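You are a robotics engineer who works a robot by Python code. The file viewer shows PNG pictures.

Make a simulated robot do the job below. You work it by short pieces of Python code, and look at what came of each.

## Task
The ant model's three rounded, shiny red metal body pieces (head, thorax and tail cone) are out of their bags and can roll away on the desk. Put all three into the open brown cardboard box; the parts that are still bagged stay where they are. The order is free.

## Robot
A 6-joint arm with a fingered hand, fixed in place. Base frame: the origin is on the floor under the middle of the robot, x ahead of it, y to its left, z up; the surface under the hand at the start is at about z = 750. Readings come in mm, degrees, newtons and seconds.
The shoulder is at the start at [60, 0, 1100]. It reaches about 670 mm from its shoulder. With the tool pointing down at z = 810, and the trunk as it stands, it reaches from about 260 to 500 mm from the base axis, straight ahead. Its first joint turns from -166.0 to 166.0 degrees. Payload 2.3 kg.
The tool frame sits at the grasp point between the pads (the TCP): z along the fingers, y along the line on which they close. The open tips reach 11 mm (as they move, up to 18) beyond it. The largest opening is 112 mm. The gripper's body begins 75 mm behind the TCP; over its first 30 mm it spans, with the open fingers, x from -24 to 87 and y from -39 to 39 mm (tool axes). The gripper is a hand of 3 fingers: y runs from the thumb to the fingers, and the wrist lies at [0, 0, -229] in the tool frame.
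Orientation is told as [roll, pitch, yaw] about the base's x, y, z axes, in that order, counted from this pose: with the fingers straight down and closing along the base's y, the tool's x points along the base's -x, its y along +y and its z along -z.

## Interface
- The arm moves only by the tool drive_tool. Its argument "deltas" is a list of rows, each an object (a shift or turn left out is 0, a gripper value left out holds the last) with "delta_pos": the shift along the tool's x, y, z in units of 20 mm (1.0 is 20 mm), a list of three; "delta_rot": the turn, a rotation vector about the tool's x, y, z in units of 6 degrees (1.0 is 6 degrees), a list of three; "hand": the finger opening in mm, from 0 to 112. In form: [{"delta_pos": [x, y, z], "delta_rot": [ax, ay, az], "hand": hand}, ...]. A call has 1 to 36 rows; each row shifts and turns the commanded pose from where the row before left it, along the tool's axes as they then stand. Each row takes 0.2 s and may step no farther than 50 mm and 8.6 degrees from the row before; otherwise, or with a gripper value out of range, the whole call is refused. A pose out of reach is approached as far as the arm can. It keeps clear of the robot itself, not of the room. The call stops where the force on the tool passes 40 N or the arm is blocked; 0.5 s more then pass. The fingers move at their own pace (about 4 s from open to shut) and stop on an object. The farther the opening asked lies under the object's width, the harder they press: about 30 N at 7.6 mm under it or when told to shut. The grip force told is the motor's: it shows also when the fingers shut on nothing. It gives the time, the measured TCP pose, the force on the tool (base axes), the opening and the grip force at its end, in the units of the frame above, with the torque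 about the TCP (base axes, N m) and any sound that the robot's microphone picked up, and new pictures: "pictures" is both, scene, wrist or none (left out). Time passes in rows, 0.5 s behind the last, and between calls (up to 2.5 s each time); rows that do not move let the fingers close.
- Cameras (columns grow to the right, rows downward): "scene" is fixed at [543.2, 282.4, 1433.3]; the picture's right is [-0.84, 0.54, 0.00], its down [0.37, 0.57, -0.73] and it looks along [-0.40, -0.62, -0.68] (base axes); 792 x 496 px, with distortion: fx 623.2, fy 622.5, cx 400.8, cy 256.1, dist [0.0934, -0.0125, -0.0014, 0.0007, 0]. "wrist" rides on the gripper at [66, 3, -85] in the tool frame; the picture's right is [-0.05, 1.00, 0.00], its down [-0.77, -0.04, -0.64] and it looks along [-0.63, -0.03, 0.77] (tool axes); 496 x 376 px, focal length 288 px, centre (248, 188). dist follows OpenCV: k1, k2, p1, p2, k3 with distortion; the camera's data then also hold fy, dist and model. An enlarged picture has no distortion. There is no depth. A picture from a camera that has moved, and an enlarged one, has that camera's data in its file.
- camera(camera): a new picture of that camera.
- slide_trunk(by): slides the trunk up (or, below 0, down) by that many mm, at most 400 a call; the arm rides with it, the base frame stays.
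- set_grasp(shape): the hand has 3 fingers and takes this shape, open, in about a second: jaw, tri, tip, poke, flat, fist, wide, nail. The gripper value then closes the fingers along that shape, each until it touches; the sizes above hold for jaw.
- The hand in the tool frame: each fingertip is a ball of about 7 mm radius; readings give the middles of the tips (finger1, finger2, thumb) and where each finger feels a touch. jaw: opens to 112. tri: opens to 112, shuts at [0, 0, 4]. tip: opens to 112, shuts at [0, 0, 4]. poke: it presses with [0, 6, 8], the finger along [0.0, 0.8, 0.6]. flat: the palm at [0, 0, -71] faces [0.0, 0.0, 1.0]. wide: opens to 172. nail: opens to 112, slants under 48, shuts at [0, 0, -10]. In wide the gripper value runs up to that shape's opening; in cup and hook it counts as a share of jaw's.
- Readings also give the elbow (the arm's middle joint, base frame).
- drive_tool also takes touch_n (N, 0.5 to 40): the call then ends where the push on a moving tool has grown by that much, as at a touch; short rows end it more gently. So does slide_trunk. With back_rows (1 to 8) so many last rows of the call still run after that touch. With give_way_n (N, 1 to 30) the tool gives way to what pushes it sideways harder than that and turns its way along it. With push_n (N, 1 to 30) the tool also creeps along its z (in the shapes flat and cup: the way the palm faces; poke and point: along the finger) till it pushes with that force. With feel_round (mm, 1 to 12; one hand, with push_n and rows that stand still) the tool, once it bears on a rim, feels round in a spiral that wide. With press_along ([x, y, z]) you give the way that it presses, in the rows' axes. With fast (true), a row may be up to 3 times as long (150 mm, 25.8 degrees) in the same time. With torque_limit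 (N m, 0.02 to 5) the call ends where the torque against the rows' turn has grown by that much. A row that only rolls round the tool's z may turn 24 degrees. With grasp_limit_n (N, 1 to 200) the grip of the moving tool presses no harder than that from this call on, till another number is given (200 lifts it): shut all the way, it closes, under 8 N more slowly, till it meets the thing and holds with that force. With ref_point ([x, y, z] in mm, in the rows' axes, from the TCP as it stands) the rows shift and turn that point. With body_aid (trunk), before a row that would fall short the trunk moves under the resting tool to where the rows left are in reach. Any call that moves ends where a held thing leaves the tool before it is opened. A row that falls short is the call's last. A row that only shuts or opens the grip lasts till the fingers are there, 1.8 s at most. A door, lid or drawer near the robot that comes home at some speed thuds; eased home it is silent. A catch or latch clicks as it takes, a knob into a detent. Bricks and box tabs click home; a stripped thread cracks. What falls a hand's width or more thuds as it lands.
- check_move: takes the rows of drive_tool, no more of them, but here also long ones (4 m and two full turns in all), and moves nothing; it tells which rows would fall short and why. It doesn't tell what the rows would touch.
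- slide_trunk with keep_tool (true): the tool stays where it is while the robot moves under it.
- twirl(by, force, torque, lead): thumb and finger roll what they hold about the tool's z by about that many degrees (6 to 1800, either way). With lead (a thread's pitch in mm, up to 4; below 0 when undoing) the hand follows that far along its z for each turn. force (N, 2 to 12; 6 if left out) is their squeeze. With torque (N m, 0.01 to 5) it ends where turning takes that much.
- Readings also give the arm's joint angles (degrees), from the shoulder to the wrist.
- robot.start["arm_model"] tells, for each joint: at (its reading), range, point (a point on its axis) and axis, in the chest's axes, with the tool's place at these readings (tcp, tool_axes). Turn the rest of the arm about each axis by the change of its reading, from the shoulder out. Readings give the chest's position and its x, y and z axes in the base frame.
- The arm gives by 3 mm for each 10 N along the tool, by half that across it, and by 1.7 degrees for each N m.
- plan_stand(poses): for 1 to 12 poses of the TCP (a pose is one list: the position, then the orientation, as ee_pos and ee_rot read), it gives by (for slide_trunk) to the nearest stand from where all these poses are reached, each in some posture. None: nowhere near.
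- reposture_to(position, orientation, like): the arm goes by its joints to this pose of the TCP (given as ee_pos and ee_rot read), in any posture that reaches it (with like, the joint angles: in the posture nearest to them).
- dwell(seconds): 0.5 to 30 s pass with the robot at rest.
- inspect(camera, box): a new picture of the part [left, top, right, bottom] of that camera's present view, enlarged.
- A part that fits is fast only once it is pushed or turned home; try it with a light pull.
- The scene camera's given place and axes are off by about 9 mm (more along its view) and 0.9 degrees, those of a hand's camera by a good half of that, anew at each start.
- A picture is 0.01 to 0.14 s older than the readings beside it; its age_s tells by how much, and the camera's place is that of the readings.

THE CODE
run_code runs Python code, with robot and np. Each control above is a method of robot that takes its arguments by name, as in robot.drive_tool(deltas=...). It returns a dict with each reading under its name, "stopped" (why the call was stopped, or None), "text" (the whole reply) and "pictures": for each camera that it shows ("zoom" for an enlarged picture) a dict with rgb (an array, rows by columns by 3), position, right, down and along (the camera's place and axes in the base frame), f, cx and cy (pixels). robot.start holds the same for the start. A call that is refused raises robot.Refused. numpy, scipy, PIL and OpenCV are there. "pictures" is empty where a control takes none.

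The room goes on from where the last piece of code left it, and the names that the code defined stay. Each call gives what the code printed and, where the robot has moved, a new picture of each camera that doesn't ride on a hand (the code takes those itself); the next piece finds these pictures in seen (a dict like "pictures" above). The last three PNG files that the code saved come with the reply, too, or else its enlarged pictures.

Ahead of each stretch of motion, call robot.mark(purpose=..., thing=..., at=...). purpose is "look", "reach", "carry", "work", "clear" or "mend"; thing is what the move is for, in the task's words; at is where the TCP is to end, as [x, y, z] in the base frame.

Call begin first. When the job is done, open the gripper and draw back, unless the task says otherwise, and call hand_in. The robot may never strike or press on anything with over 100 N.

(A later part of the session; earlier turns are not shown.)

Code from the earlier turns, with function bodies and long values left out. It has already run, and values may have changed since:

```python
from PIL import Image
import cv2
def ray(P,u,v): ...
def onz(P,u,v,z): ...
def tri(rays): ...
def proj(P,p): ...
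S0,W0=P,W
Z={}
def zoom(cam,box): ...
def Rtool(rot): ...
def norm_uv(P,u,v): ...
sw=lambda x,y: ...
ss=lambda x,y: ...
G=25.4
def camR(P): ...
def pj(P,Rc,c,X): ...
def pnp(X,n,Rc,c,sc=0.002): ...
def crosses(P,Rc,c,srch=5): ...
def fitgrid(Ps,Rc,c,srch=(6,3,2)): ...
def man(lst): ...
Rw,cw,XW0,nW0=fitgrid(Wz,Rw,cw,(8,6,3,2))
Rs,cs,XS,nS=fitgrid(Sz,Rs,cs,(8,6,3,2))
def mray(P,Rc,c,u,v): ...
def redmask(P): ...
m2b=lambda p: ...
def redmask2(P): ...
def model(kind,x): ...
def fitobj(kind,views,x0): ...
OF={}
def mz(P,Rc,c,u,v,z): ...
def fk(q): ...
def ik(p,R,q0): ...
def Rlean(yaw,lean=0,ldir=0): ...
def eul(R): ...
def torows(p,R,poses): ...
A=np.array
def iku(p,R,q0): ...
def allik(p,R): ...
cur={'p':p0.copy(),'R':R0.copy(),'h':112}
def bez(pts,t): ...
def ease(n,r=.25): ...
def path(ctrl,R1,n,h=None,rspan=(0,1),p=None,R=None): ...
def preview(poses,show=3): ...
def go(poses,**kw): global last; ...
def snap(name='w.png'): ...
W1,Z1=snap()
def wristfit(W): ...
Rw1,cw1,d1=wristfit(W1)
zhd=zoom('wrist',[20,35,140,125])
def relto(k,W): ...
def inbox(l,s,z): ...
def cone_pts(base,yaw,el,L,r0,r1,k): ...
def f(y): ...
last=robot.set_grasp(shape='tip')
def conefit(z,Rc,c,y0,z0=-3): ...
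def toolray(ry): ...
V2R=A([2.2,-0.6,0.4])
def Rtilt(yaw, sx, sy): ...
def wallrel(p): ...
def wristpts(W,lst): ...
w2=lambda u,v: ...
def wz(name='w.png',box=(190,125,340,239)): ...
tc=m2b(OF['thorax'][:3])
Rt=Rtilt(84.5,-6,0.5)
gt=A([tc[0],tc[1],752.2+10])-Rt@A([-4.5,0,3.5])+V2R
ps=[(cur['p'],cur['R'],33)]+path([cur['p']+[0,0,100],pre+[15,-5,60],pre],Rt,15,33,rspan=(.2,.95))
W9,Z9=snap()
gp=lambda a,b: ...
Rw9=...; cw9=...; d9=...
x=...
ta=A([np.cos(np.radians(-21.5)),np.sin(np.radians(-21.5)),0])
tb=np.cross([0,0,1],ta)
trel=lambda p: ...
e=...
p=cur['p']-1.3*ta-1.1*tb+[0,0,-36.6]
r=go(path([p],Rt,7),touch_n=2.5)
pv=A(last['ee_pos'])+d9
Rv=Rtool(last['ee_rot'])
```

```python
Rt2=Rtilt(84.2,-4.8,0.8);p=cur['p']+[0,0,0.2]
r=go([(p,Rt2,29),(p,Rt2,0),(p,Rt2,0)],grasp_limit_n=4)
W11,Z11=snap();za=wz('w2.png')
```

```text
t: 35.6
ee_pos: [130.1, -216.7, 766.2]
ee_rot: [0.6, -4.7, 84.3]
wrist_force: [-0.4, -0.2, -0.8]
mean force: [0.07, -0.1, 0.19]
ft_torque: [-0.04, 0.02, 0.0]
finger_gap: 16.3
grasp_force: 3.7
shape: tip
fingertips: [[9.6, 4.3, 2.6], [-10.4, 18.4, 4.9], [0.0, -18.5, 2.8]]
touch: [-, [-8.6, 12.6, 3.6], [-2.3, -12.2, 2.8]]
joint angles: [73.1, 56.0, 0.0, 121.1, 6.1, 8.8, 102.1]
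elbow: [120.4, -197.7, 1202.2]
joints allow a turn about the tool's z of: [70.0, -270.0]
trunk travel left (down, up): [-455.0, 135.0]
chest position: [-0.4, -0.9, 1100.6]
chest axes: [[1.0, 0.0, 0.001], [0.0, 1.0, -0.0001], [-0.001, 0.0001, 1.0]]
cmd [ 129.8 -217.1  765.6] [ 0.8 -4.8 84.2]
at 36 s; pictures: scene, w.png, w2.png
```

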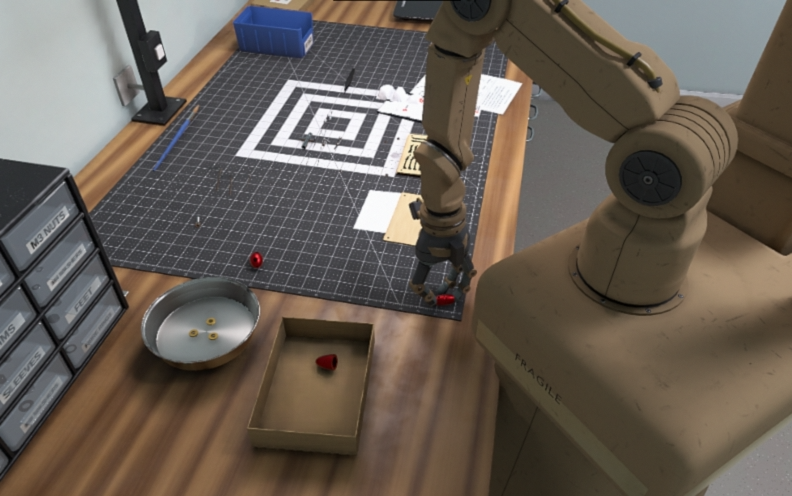

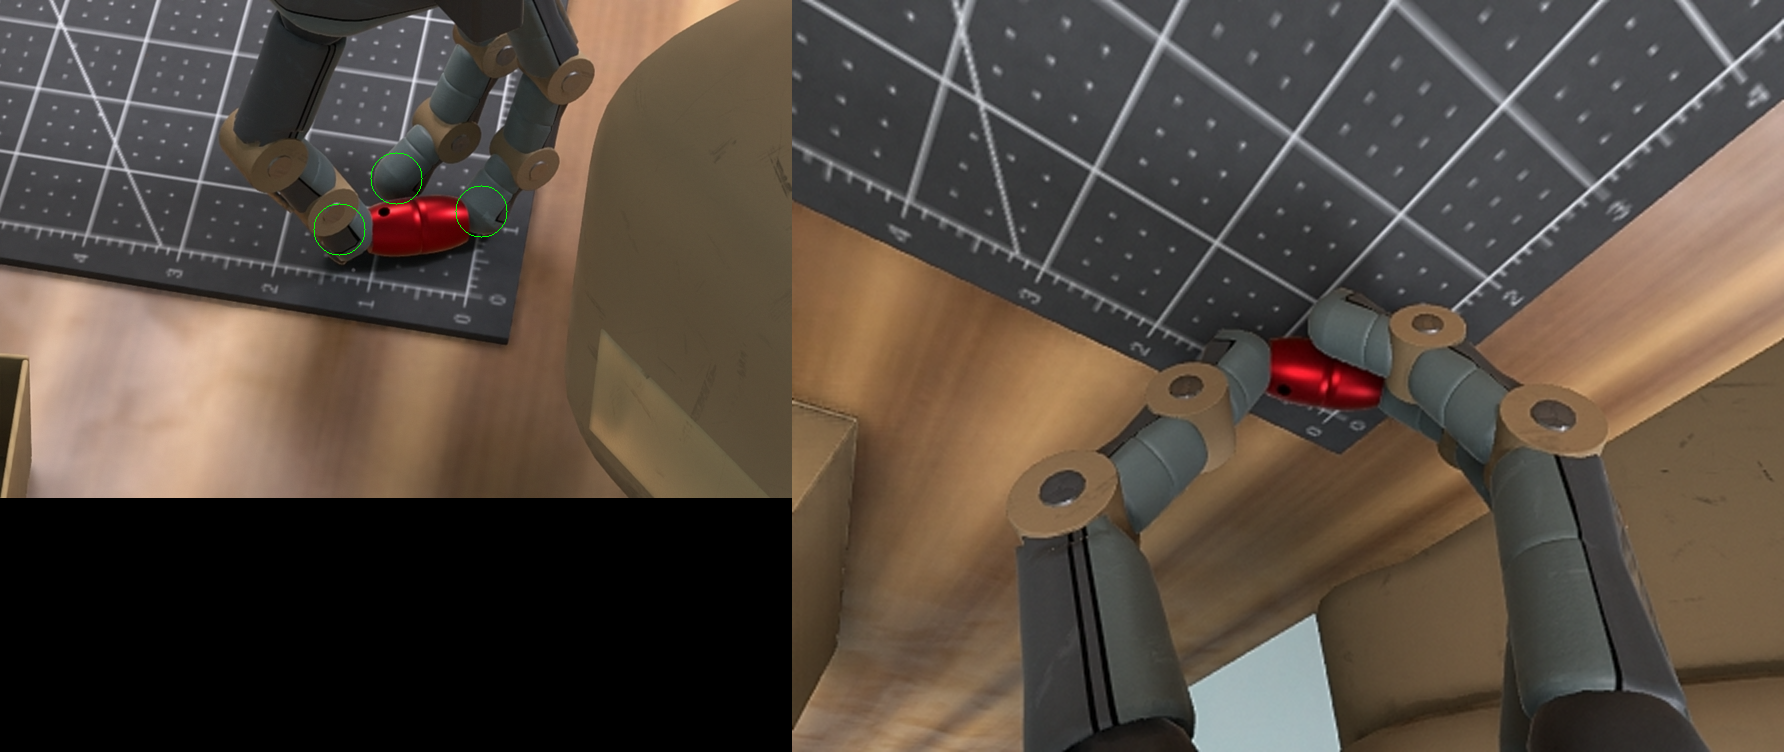

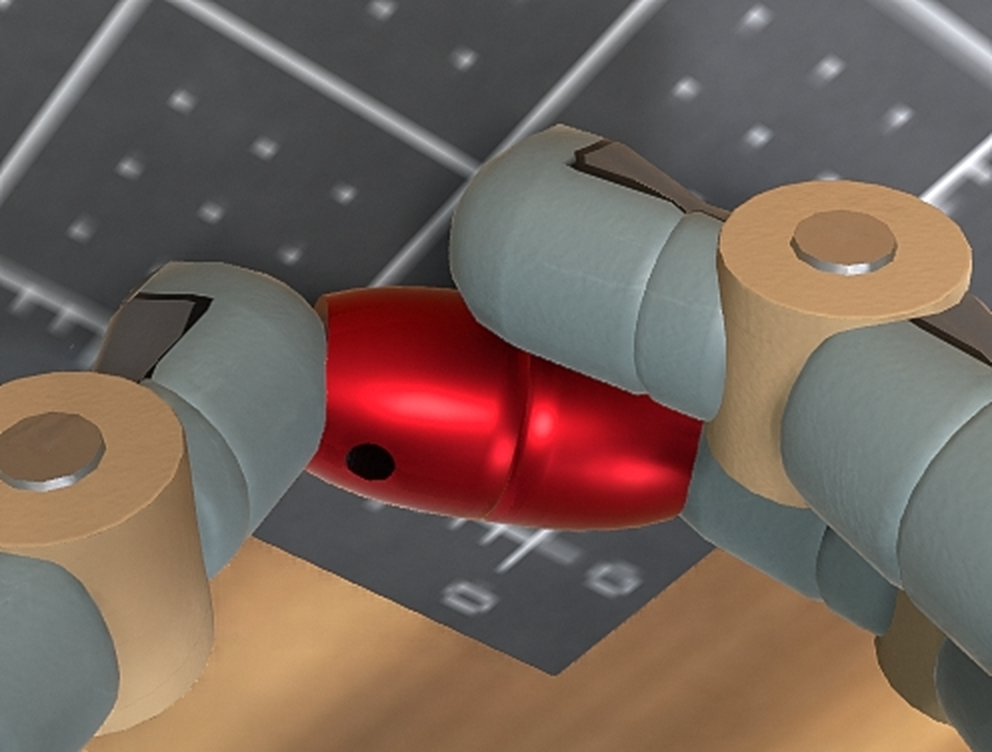

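```python
e=inbox(15,25,764.0)+[2,-1,0];Rb=Rtilt(141,-2,0.8)
ps=path([cur['p']+[0,0,85],e+[0,0,105],e],Rb,21,None,rspan=(.08,.8))
preview(ps,2)
robot.mark(purpose='carry',thing='thorax',at=e.tolist())
r=go(ps)
zb=zoom('wrist',(190,125,340,239))
Image.fromarray(np.hstack([za['rgb'],zb['rgb']])).resize((1984,752),Image.LANCZOS).save('w2.png')
W12,Z12=snap()
```

```text
0 [ 130.  -217.1  769.7] [ 0.8 -4.8 84.2] [ 73.4  55.    0.  122.    6.3   9.1 101.6] 0.0
2 [ 136.  -216.3  787.5] [ 0.8 -4.8 84.2] [ 72.   50.5   0.  123.7   3.9  12.2 103.8] 0.0
4 [ 159.7 -213.3  810.5] [ 0.6 -4.4 91.7] [ 66.1  45.    0.  124.3   0.1  17.3 103.4] 0.0
6 [ 194.  -209.   825.8] [  0.5  -4.  101. ] [ 58.2  42.3   0.  121.9  -2.8  22.8 102.1] 0.0
8 [ 230.8 -204.3  833.9] [  0.4  -3.5 110.4] [ 50.7  42.3   0.  117.   -5.2  27.9 100.1] 0.0
10 [ 268.3 -199.5  836.2] [  0.5  -3.  119.7] [ 44.1  44.4   0.  110.2  -7.5  32.9  97. ] 0.0
12 [ 305.7 -194.8  832.6] [  0.6  -2.6 129. ] [ 38.4  48.5   0.  101.5  -9.6  37.8  92.9] 0.0
14 [ 341.6 -190.2  821.5] [  0.7  -2.1 138.3] [ 33.7  54.6   0.   91.2 -11.6  42.2  87.7] 0.0
16 [ 371.2 -186.5  799.2] [  0.8  -2.  141. ] [ 30.6  63.    0.   79.5 -12.7  46.   87. ] 0.0
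18 [ 382.1 -185.1  775.7] [  0.8  -2.  141. ] [ 29.5  69.5   0.   72.4 -12.9  46.7  87.8] 0.0
20 [ 383.2 -185.   764. ] [  0.8  -2.  141. ] [ 29.4  72.1   0.   70.3 -12.7  46.1  88.1] 0.0
max step 19.0 mm 4.7 deg; joint 5.9
every row is in reach
fingertips at the last pose, as now bent (base frame): [[389.0, -193.0, 762.0], [364.0, -191.0, 761.0], [395.0, -169.0, 762.0]]
t: 40.3
ee_pos: [384.6, -182.2, 765.0]
ee_rot: [0.8, -1.6, 141.2]
wrist_force: [0.5, 0.5, 0.1]
ft_torque: [0.0, -0.02, 0.0]
finger_gap: 16.8
grasp_force: 4.0
shape: tip
fingertips: [[9.6, 4.3, 2.6], [-10.2, 17.8, 3.9], [0.0, -18.5, 2.8]]
touch: [-, [-8.1, 12.8, 4.1], [-2.0, -12.3, 2.9]]
joint angles: [29.1, 72.0, 0.0, 70.5, -12.7, 45.7, 88.4]
elbow: [257.7, -111.8, 1144.2]
joints allow a turn about the tool's z of: [80.0, -260.0]
trunk travel left (down, up): [-455.0, 135.0]
chest position: [0.4, -0.5, 1100.1]
chest axes: [[1.0, 0.0, 0.0002], [0.0, 1.0, -0.0005], [-0.0002, 0.0005, 1.0]]
cmd [ 383.2 -185.   764. ] [  0.8  -2.  141. ]
at 40 s; pictures: scene, w2.png, w.png
```

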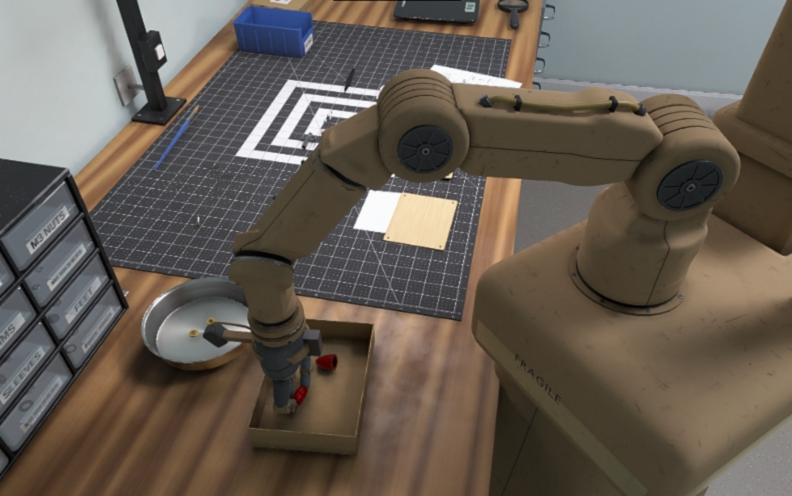

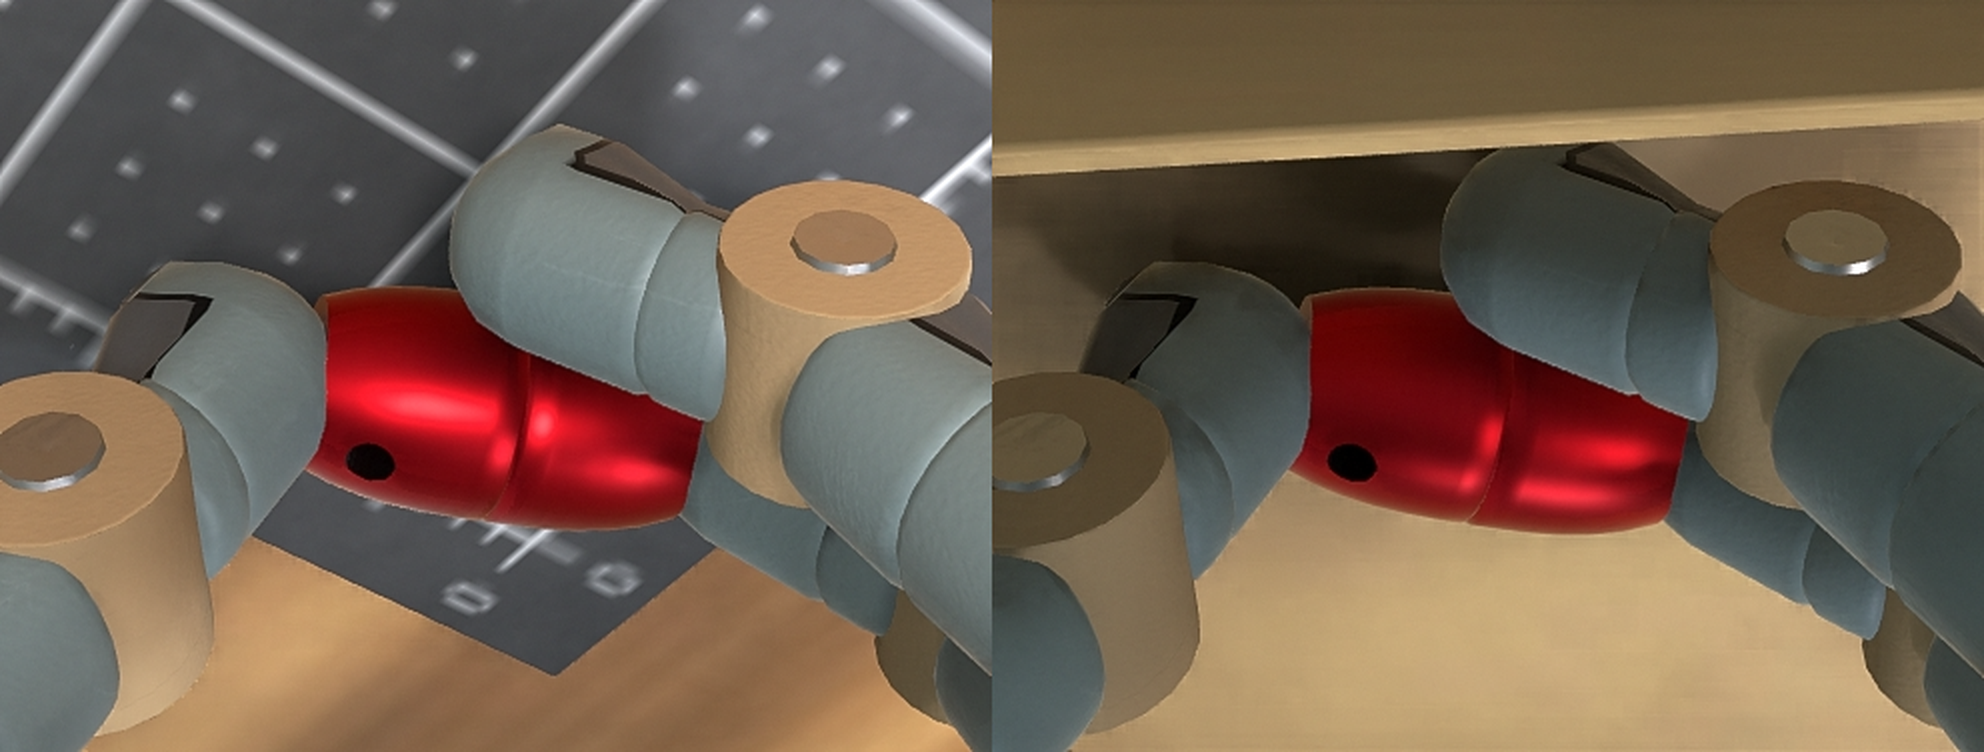

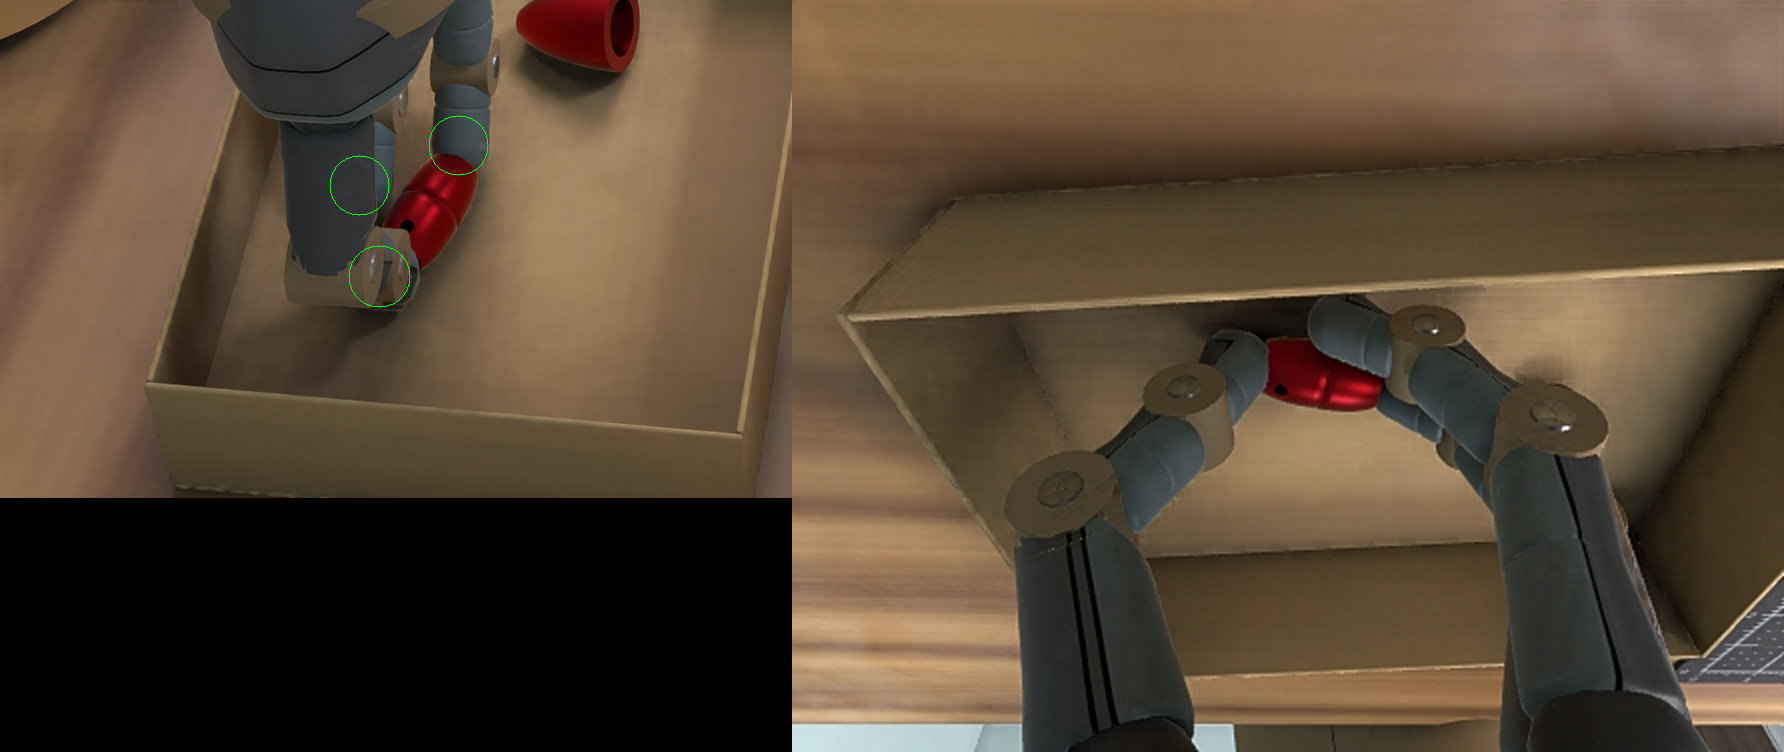

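```python
hc=m2b(OF['head'][:3]);ha=A([np.cos(np.radians(70.5)),np.sin(np.radians(70.5)),0]);hb=np.cross([0,0,1],ha)
hw=hc-1.2*ha;hw[2]=752.2+9.6
def headpose(yaw,lean,ld):
    R=Rlean(yaw,lean,ld)
    nails=A([(s*4+x0,y0,z0) for s in(-1,1) for x0,y0,z0 in [(0,-18.5,11.9),(10,14.5,11.9),(-10,14.5,11.9)]])
    p=hw-R@A([0,0.5,3.8]);low=(p+nails@R.T)[:,2]-752.2;k=(0.2-low.min())/-R[2,2]
    return p-R[:,2]*k,R,k,low
for yaw,lean,ld in [(250.5,23,-59),(250.5,30,-93),(256,28,-90),(260,26,-86),(260,28,-90),(263,26,-86),(265,25,-83)]:
    p,R,k,low=headpose(yaw,lean,ld);cam=p+R@A([87,0,-75])
    print(yaw,lean,ld,'off-centre %.1f'%k,low,'cam',cam,allik(p+V2R,R)[:1])
```

```text
250.5 23 -59 off-centre 5.2 [-2.6  4.9  9.8 -4.6  2.9  7.9] cam [ 336.  -328.5  817.3] [array([ 58.8,  85.6,   0. ,  42.6,  -8.6,  33.4, -47.7])]
250.5 30 -93 off-centre 2.7 [ 1.8  1.7 11.3 -2.  -2.1  7.4] cam [ 352.2 -323.3  790.6] [array([ 49.7,  90.5,   0. ,  36.1, -46.5,  41.8, -14.9])]
256 28 -90 off-centre 2.9 [ 2.1  1.3 10.4 -1.5 -2.3  6.8] cam [ 342.6 -322.   794.2] [array([ 50.9,  90. ,   0. ,  35.9, -41.2,  41.2, -25.3])]
260 26 -86 off-centre 2.6 [ 2.   1.3  9.8 -1.4 -2.2  6.4] cam [ 334.8 -322.1  797.9] [array([ 52.4,  89.9,   0. ,  35.2, -35.3,  41. , -35.1])]
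260 28 -90 off-centre 3.5 [ 2.7  0.8 10.1 -1.  -2.9  6.4] cam [ 336.7 -320.6  794.2] [array([ 50.9,  89.7,   0. ,  36.5, -41.3,  41. , -29.1])]
263 26 -86 off-centre 3.0 [ 2.5  0.9  9.5 -1.  -2.5  6.1] cam [ 330.2 -321.4  797.9] [array([ 52.4,  89.7,   0. ,  35.6, -35.4,  40.9, -37.9])]
265 25 -83 off-centre 2.8 [ 2.2  1.   9.3 -1.1 -2.3  6. ] cam [ 325.9 -322.   799.7] [array([ 53.3,  89.5,   0. ,  35.5, -31.9,  40.4, -43.1])]
at 40 s; pictures: none, as the robot has not moved
```

```python
gh,Rh,k,low=headpose(262,24.8,-82);print(k,low,allik(gh+V2R,Rh)[:1])
print('cabinet',m2b(mz(S0,Rs,cs,128,307,-3)),m2b(mz(S0,Rs,cs,5,473,-3)))
pre=gh+V2R-Rh[:,2]*36
ps=path([cur['p']+[0,0,105],pre-Rh[:,2]*65,pre],Rh,23,31,rspan=(.17,.97))
preview(ps+[(gh+V2R,Rh,31)],2)
print(max(np.linalg.norm(r['delta_rot']) for r in torows(cur['p'],cur['R'],ps))*6)
```

```text
2.1802803267058506 [ 1.7  1.4  9.5 -1.6 -1.8  6.3] [array([ 53.5,  89.6,   0. ,  35.4, -30.9,  40.2, -41. ])]
cabinet [ 509.9 -454.4  749.2] [ 690.  -276.1  749.2]
0 [ 383.2 -185.   767.3] [  0.8  -2.  141. ] [ 29.4  71.4   0.   70.7 -12.8  46.4  88. ] 0.0
2 [ 382.5 -187.2  782. ] [  0.8  -2.  141. ] [ 29.8  68.5   0.   72.5 -13.2  47.8  87.2] 0.0
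4 [ 379.  -198.5  804.9] [  0.8  -2.  141. ] [ 31.5  64.6   0.   73.6 -14.2  51.1  84.6] 0.0
6 [ 371.7 -221.9  824.9] [  3.6  -3.  153.9] [ 33.   63.1   0.   70.5 -20.5  57.3  71.2] 0.0
8 [ 363.1 -250.1  836.7] [  6.6  -5.2 169.7] [ 34.7  63.    0.   67.3 -26.7  60.8  55.4] 0.0
10 [ 354.2 -280.   842.6] [   9.    -8.  -174.5] [ 36.8  63.4   0.   65.5 -31.6  60.6  40.3] 0.0
12 [ 345.3 -310.5  844. ] [  10.5  -11.4 -158.7] [ 39.3  63.8   0.   65.1 -35.2  57.2  25.9] 0.0
14 [ 336.9 -341.1  841.2] [  11.   -15.  -142.7] [ 42.4  64.6   0.   65.3 -37.6  51.3  12. ] 0.0
16 [ 329.2 -371.1  834. ] [  10.4  -18.7 -126.5] [ 46.   66.4   0.   65.  -38.6  44.   -2.6] 0.0
18 [ 323.3 -398.   821.5] [   8.9  -21.9 -110.7] [ 49.7  69.5   0.   62.9 -37.4  36.7 -18.2] 0.0
20 [ 321.2 -413.2  808.2] [  7.3 -23.7 -99.8] [ 52.1  73.    0.   60.1 -34.9  32.1 -30.2] 0.0
22 [ 321.3 -418.1  800.3] [  7.3 -23.8 -99.5] [ 52.5  75.8   0.   56.3 -34.   32.9 -32.3] 0.0
23 [ 323.4 -433.   767.6] [  7.3 -23.8 -99.5] [ 53.5  89.6   0.   35.4 -30.9  40.2 -41. ] 0.0
max step 36.0 mm 8.2 deg; joint 20.9
every row is in reach
fingertips at the last pose, as now bent (base frame): [[330.0, -425.0, 763.0], [340.0, -444.0, 772.0], [307.0, -431.0, 765.0]]
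8.236334632978167
at 40 s; pictures: scene
```

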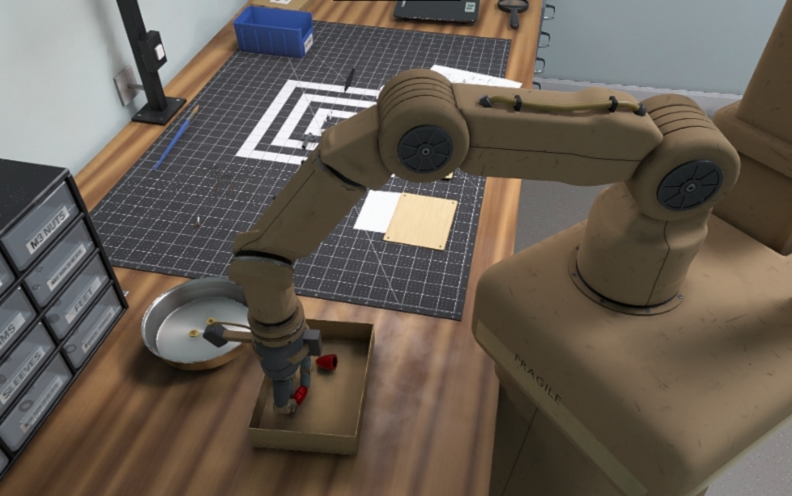

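```python
robot.mark(purpose='clear',thing='thorax',at=cur['p'].tolist())
r=go([(cur['p'],cur['R'],31)])
assert r['finger_gap']>27
robot.mark(purpose='reach',thing='head',at=(gh+V2R).tolist())
r=go(ps)
W13,Z13=snap()
Rw13,cw13,d13=wristfit(W13)
```

```text
t: 41.6
ee_pos: [384.6, -182.2, 765.1]
ee_rot: [0.8, -1.6, 141.2]
wrist_force: [1.0, -0.7, 0.8]
mean force: [0.22, -0.11, 0.06]
ft_torque: [0.03, 0.04, -0.01]
finger_gap: 30.6
grasp_force: 0.1
shape: tip
fingertips: [[10.7, 20.2, 3.7], [-9.9, 22.3, 4.6], [-0.7, -22.2, 2.9]]
joint angles: [29.1, 71.9, 0.0, 70.5, -12.7, 45.6, 88.4]
elbow: [259.1, -106.7, 1142.0]
joints allow a turn about the tool's z of: [80.0, -260.0]
trunk travel left (down, up): [-455.0, 135.0]
chest position: [0.4, -0.5, 1100.1]
chest axes: [[1.0, 0.0, 0.0002], [0.0, 1.0, -0.0005], [-0.0002, 0.0005, 1.0]]
cmd [ 383.2 -185.   764. ] [  0.8  -2.  141. ]
t: 46.5
ee_pos: [321.9, -417.1, 801.8]
ee_rot: [7.6, -23.8, -99.5]
wrist_force: [-0.5, -0.1, 0.0]
ft_torque: [0.02, 0.0, -0.01]
finger_gap: 31.3
grasp_force: 0.1
shape: tip
fingertips: [[9.6, 22.2, 3.8], [-9.9, 22.3, 4.6], [-0.7, -22.2, 2.9]]
joint angles: [52.3, 75.7, 0.0, 56.3, -34.0, 32.9, -32.2]
elbow: [198.0, -181.6, 1126.4]
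joints allow a turn about the tool's z of: [200.0, -140.0]
trunk travel left (down, up): [-455.0, 135.0]
chest position: [-0.7, -0.8, 1100.3]
chest axes: [[1.0, 0.0, 0.0004], [0.0, 1.0, 0.0001], [-0.0004, -0.0001, 1.0]]
cmd [ 321.3 -418.1  800.3] [  7.3 -23.8 -99.5]
grid 61 med err mrad 0.36
tool by vision - reading [-0.5 -0.4 -0.4] [-0.   0.  -0.1]
at 47 s; pictures: scene, w.png
```

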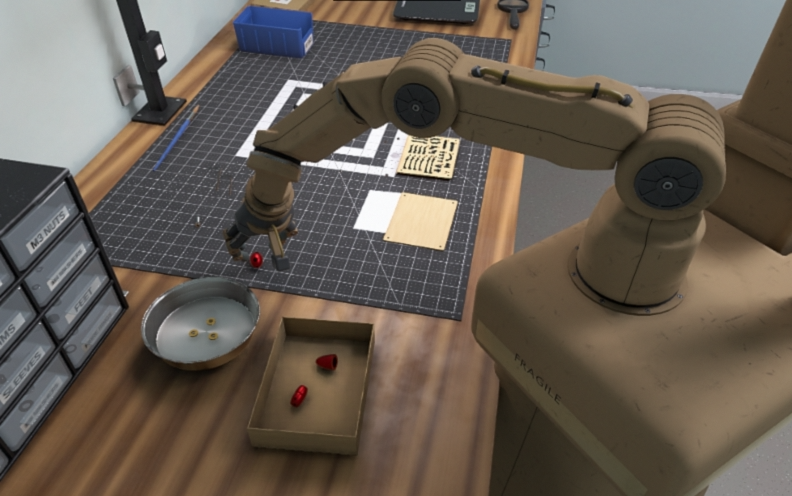

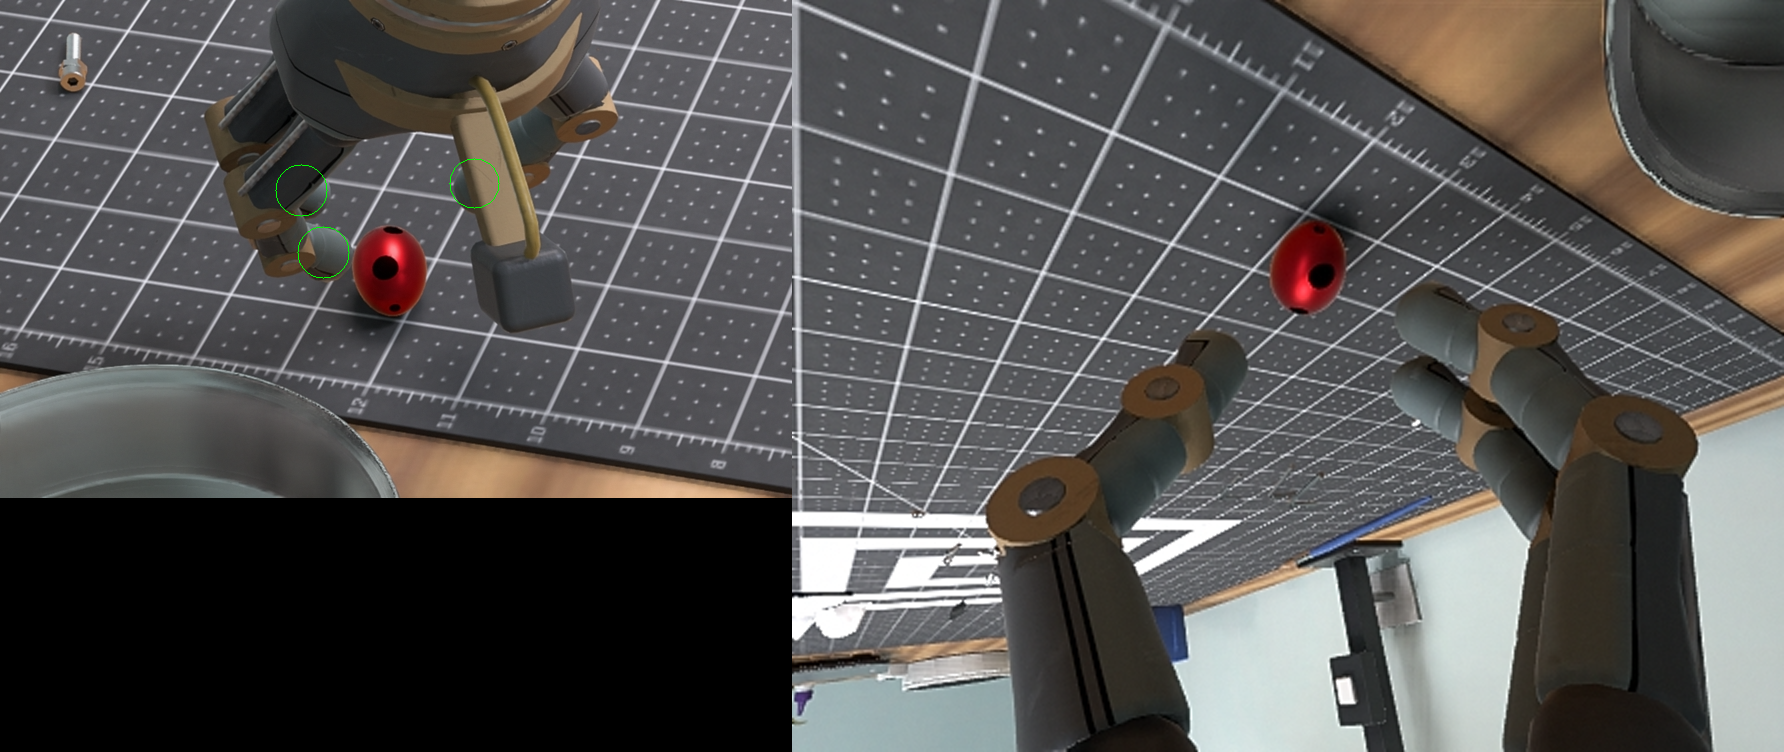

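```python
zh13=zoom('wrist',[210,98,306,170])
x,e=fitobj('head',[(Z['head','scene'],Rs,cs),(Z['head','wrist'],Rw,cw),(zhd,Rw1,cw1),(zh13,Rw13,cw13)],OF['head']);print(m2b(x[:3]),np.degrees(x[3])-135.1,np.degrees(x[4]),x[5:].round(2).tolist(),e)
Rv=Rtool(last['ee_rot']);pv=A(last['ee_pos'])+d13
print('widest in tool',Rv.T@(hw-pv))
# visible ball centres in the vision tool frame, from the earlier two-camera sightings
def balls(Zs,W,Rc,c,pos,rot,d,pix):
    R=Rtool(rot);return A([R.T@(m2b(tri([mray(Zs,Rs,cs,*a),mray(W,Rc,c,*w2(*b))])[0])-A(pos)-d) for a,b in pix])
print(balls(Z9,W9,Rw9,cw9,[131.5,-217.1,802.8],[1.2,-6.1,84.2],d9,[((461,158),(1436,314)),((498,200),(1427,386)),((325,239),(1208,366))]))
print(balls(Z1,W1,Rw1,cw1,[224.3,-422.7,810.4],[-.4,10.2,106.3],d1,[((441,144),(1447,313)),((488,184),(1437,386)),((328,256),(1200,365))]))
print(balls(Z13,W13,Rw13,cw13,last['ee_pos'],last['ee_rot'],d13,[((325,253),(1429,314)),((304,190),(1421,386)),((477,184),(1214,365))]))
```

```text
[ 322.5 -433.9  761.4] 70.61525531069475 -3.4205638038800528 [14.55, 9.98, -0.1] 0.09594281434948686
widest in tool [ 0.3 -2.2 43.2]
[[ 10.6  22.9   5. ]
 [ -8.5  22.6   5.1]
 [  0.3 -24.5   4. ]]
[[ 10.8  25.4   4.5]
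 [ -8.8  25.2   5.1]
 [  0.5 -27.2   5. ]]
[[  9.3  21.9   6. ]
 [-10.4  22.    6.3]
 [ -3.7 -24.5   9.9]]
at 47 s; pictures: 152_zoom.png
```

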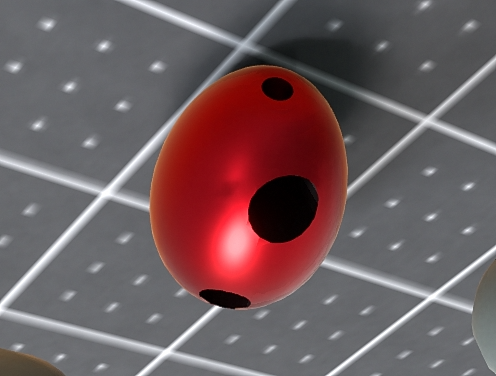

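```python
p=cur['p']+Rh@A([-0.3,-2.0,37.3])
robot.mark(purpose='reach',thing='head',at=p.tolist())
ps=path([p-Rh[:,2]*20,p],Rh,7);print(robot.check_move(deltas=torows(cur['p'],cur['R'],ps))['text'])
r=go(ps,touch_n=2.5)
W14,Z14=snap();Rw14,cw14,d14=wristfit(W14)
Rv=Rtool(last['ee_rot']);pv=A(last['ee_pos'])+d14
print('widest in tool',Rv.T@(hw-pv))
```

```text
every row is in reach
fingertips at the last pose, as now bent (base frame): [[346.0, -428.0, 763.0], [343.0, -446.0, 770.0], [300.0, -431.0, 763.0]]
t: 49.0
ee_pos: [322.4, -433.1, 769.7]
ee_rot: [7.6, -23.9, -99.5]
wrist_force: [-0.5, 0.1, 1.3]
ft_torque: [0.01, 0.06, -0.01]
finger_gap: 31.3
grasp_force: 0.0
shape: tip
fingertips: [[9.6, 22.2, 3.8], [-9.9, 22.3, 4.6], [-0.7, -22.2, 2.9]]
touch: [-, -, [5.0, -26.0, 11.8]]
joint angles: [53.5, 89.5, 0.0, 35.4, -30.8, 40.0, -41.0]
elbow: [193.6, -185.5, 1073.5]
joints allow a turn about the tool's z of: [210.0, -130.0]
trunk travel left (down, up): [-455.0, 135.0]
chest position: [-0.9, -0.7, 1100.3]
chest axes: [[1.0, 0.0, 0.0006], [0.0, 1.0, 0.0], [-0.0006, 0.0, 1.0]]
stopped in row 7: the force on the tool changed by as much as was asked; the commanded pose now lies on the row's line, as far along as the tool got
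cmd [ 322.4 -433.1  769.7] [  7.6 -23.9 -99.5]
grid 46 med err mrad 0.31
tool by vision - reading [-0.5 -0.4 -1.3] [ 0.   0.  -0.1]
widest in tool [ 1.3 -0.5  6.6]
at 49 s; pictures: scene, w.png
```

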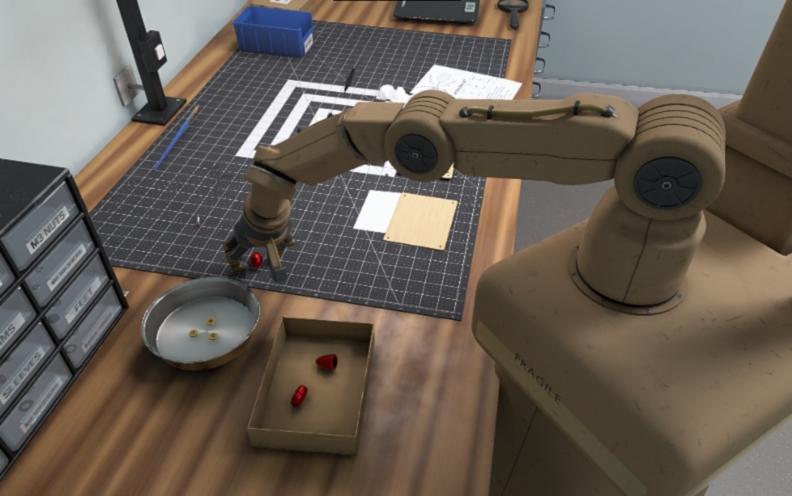

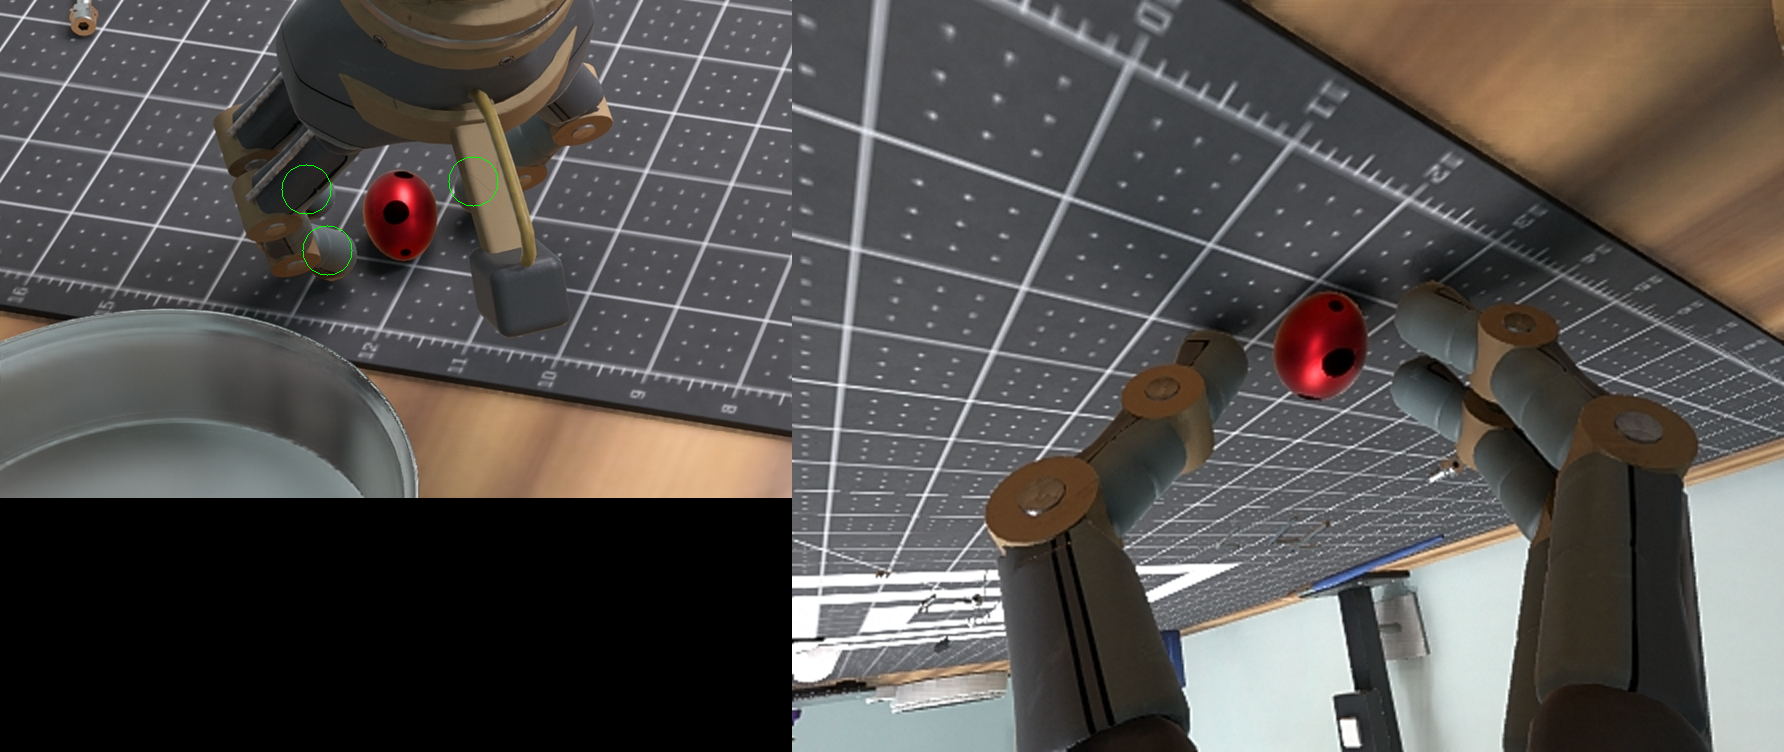

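```python
p=cur['p']+cur['R']@A([0.6,-0.3,0.4])
r=go([(p,cur['R'],25),(p,cur['R'],0),(p,cur['R'],0)],grasp_limit_n=3.5)
za=wz('w2.png');W15,Z15=snap()
```

```text
t: 51.0
ee_pos: [322.4, -431.6, 769.3]
ee_rot: [7.7, -23.9, -99.7]
wrist_force: [0.5, -0.4, 1.0]
mean force: [0.06, 0.04, 0.98]
ft_torque: [-0.01, -0.01, 0.0]
finger_gap: 13.3
grasp_force: 3.0
shape: tip
fingertips: [[10.3, 13.3, 5.5], [-9.9, 12.8, 3.5], [-0.6, -15.4, 3.9]]
touch: [[7.5, 7.4, 5.0], [-6.8, 8.0, 5.3], [0.4, -10.0, 6.2]]
joint angles: [53.4, 88.9, 0.0, 36.6, -30.9, 39.3, -40.3]
elbow: [198.1, -180.6, 1073.8]
joints allow a turn about the tool's z of: [210.0, -130.0]
trunk travel left (down, up): [-455.0, 135.0]
chest position: [-0.8, -0.6, 1100.3]
chest axes: [[1.0, 0.0, 0.0006], [0.0, 1.0, -0.0001], [-0.0006, 0.0001, 1.0]]
cmd [ 322.2 -432.7  769.1] [  7.6 -23.9 -99.5]
at 51 s; pictures: scene, w2.png, w.png
```

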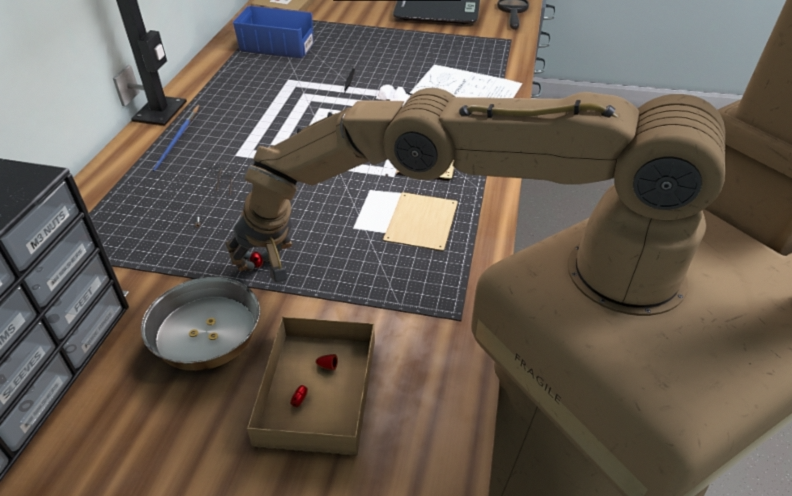

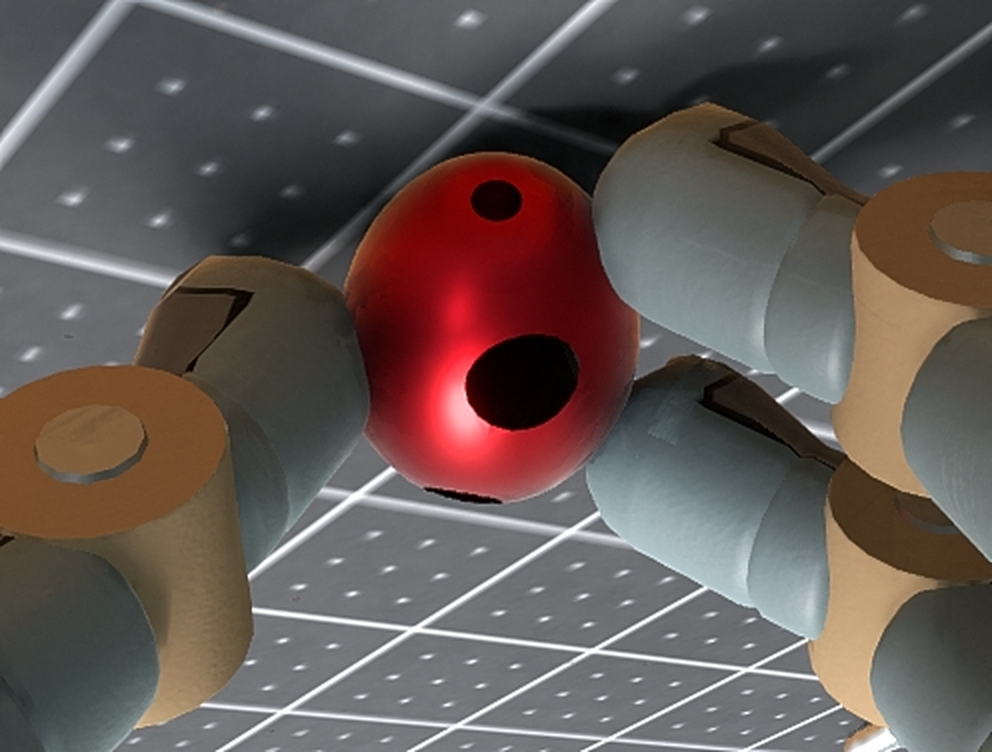

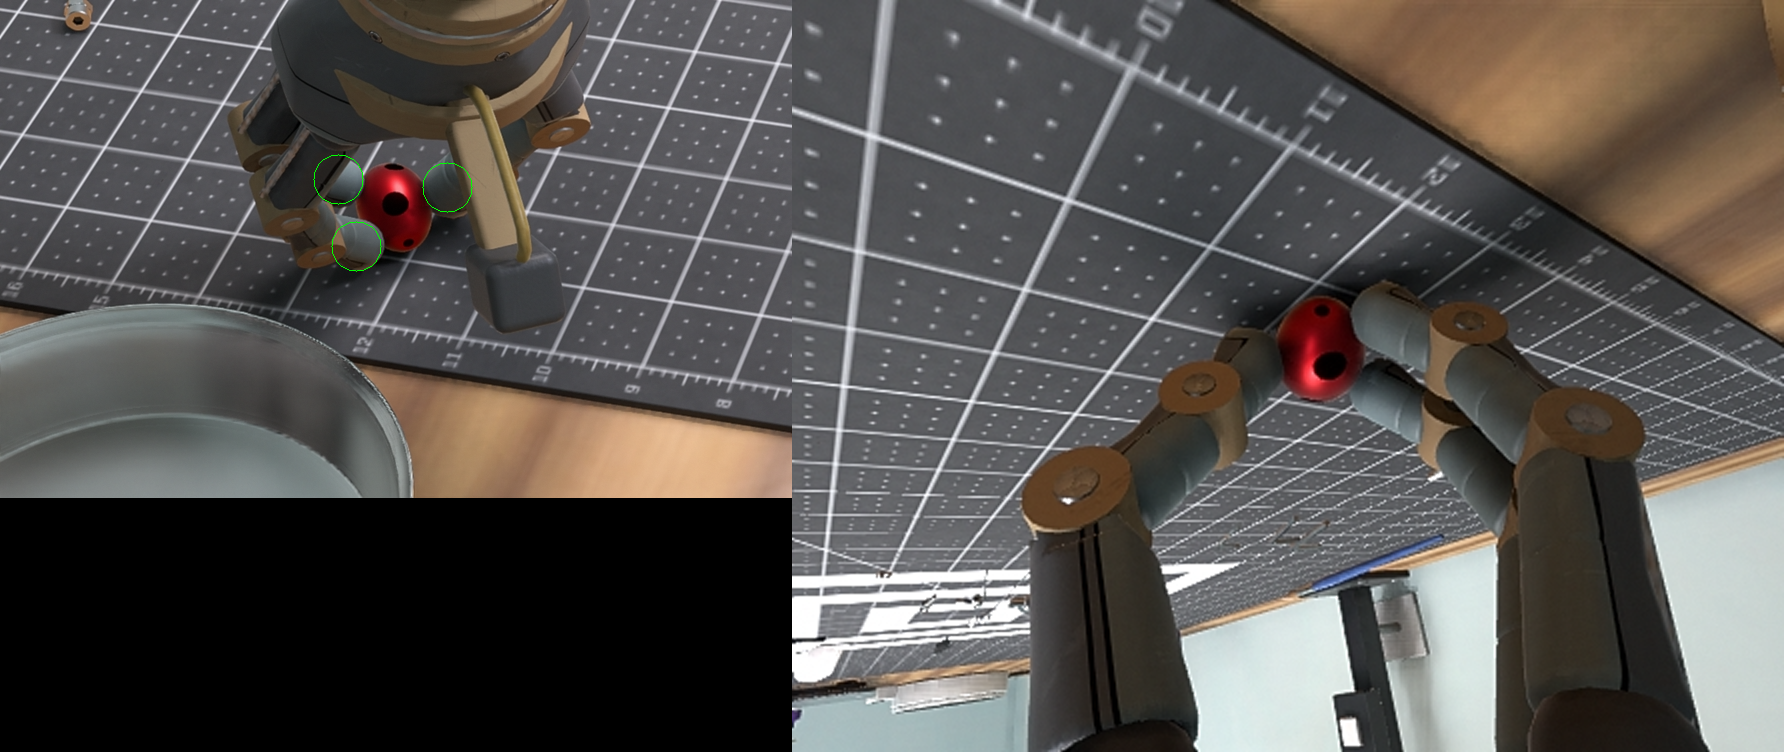

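```python
eh=inbox(54,-8,766)
robot.mark(purpose='carry',thing='head',at=eh.tolist())
r=go(path([cur['p']+[-1,2,6]],cur['R'],3))
zb=zoom('wrist',(190,125,340,239))
Image.fromarray(np.hstack([za['rgb'],zb['rgb']])).resize((1984,752),Image.LANCZOS).save('w2.png')
def holes(z):
    m=redmask(z);m=cv2.erode(m,np.ones((9,9)));d=((z['rgb'].astype(int).max(2)<25)&(m>0)).astype(np.uint8)
    n,l,s,c=cv2.connectedComponentsWithStats(d);return [(c[i].round(1).tolist(),int(s[i,4])) for i in range(1,n) if s[i,4]>150]
print(holes(za),holes(zb))
```

```text
t: 52.1
ee_pos: [322.3, -429.7, 774.6]
ee_rot: [7.7, -23.9, -99.7]
wrist_force: [-0.8, 0.3, -0.3]
ft_torque: [-0.01, -0.01, 0.01]
finger_gap: 14.1
grasp_force: 4.0
shape: tip
fingertips: [[9.9, 13.3, 3.9], [-9.9, 12.8, 3.5], [1.1, -14.8, 2.6]]
touch: [[7.7, 8.2, 5.1], [-6.6, 8.3, 5.4], [-0.3, -9.2, 4.5]]
joint angles: [53.5, 85.9, 0.0, 41.4, -31.3, 37.3, -38.6]
elbow: [194.8, -185.3, 1087.3]
joints allow a turn about the tool's z of: [210.0, -130.0]
trunk travel left (down, up): [-455.0, 135.0]
chest position: [-0.7, -0.8, 1100.3]
chest axes: [[1.0, 0.0, 0.0005], [0.0, 1.0, 0.0001], [-0.0005, -0.0001, 1.0]]
cmd [ 321.2 -430.7  775.1] [  7.6 -23.9 -99.5]
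[([248.1, 99.7], 311), ([263.9, 189.2], 1724)] [([243.4, 97.7], 295), ([258.5, 186.7], 1789)]
at 52 s; pictures: scene, w2.png
```

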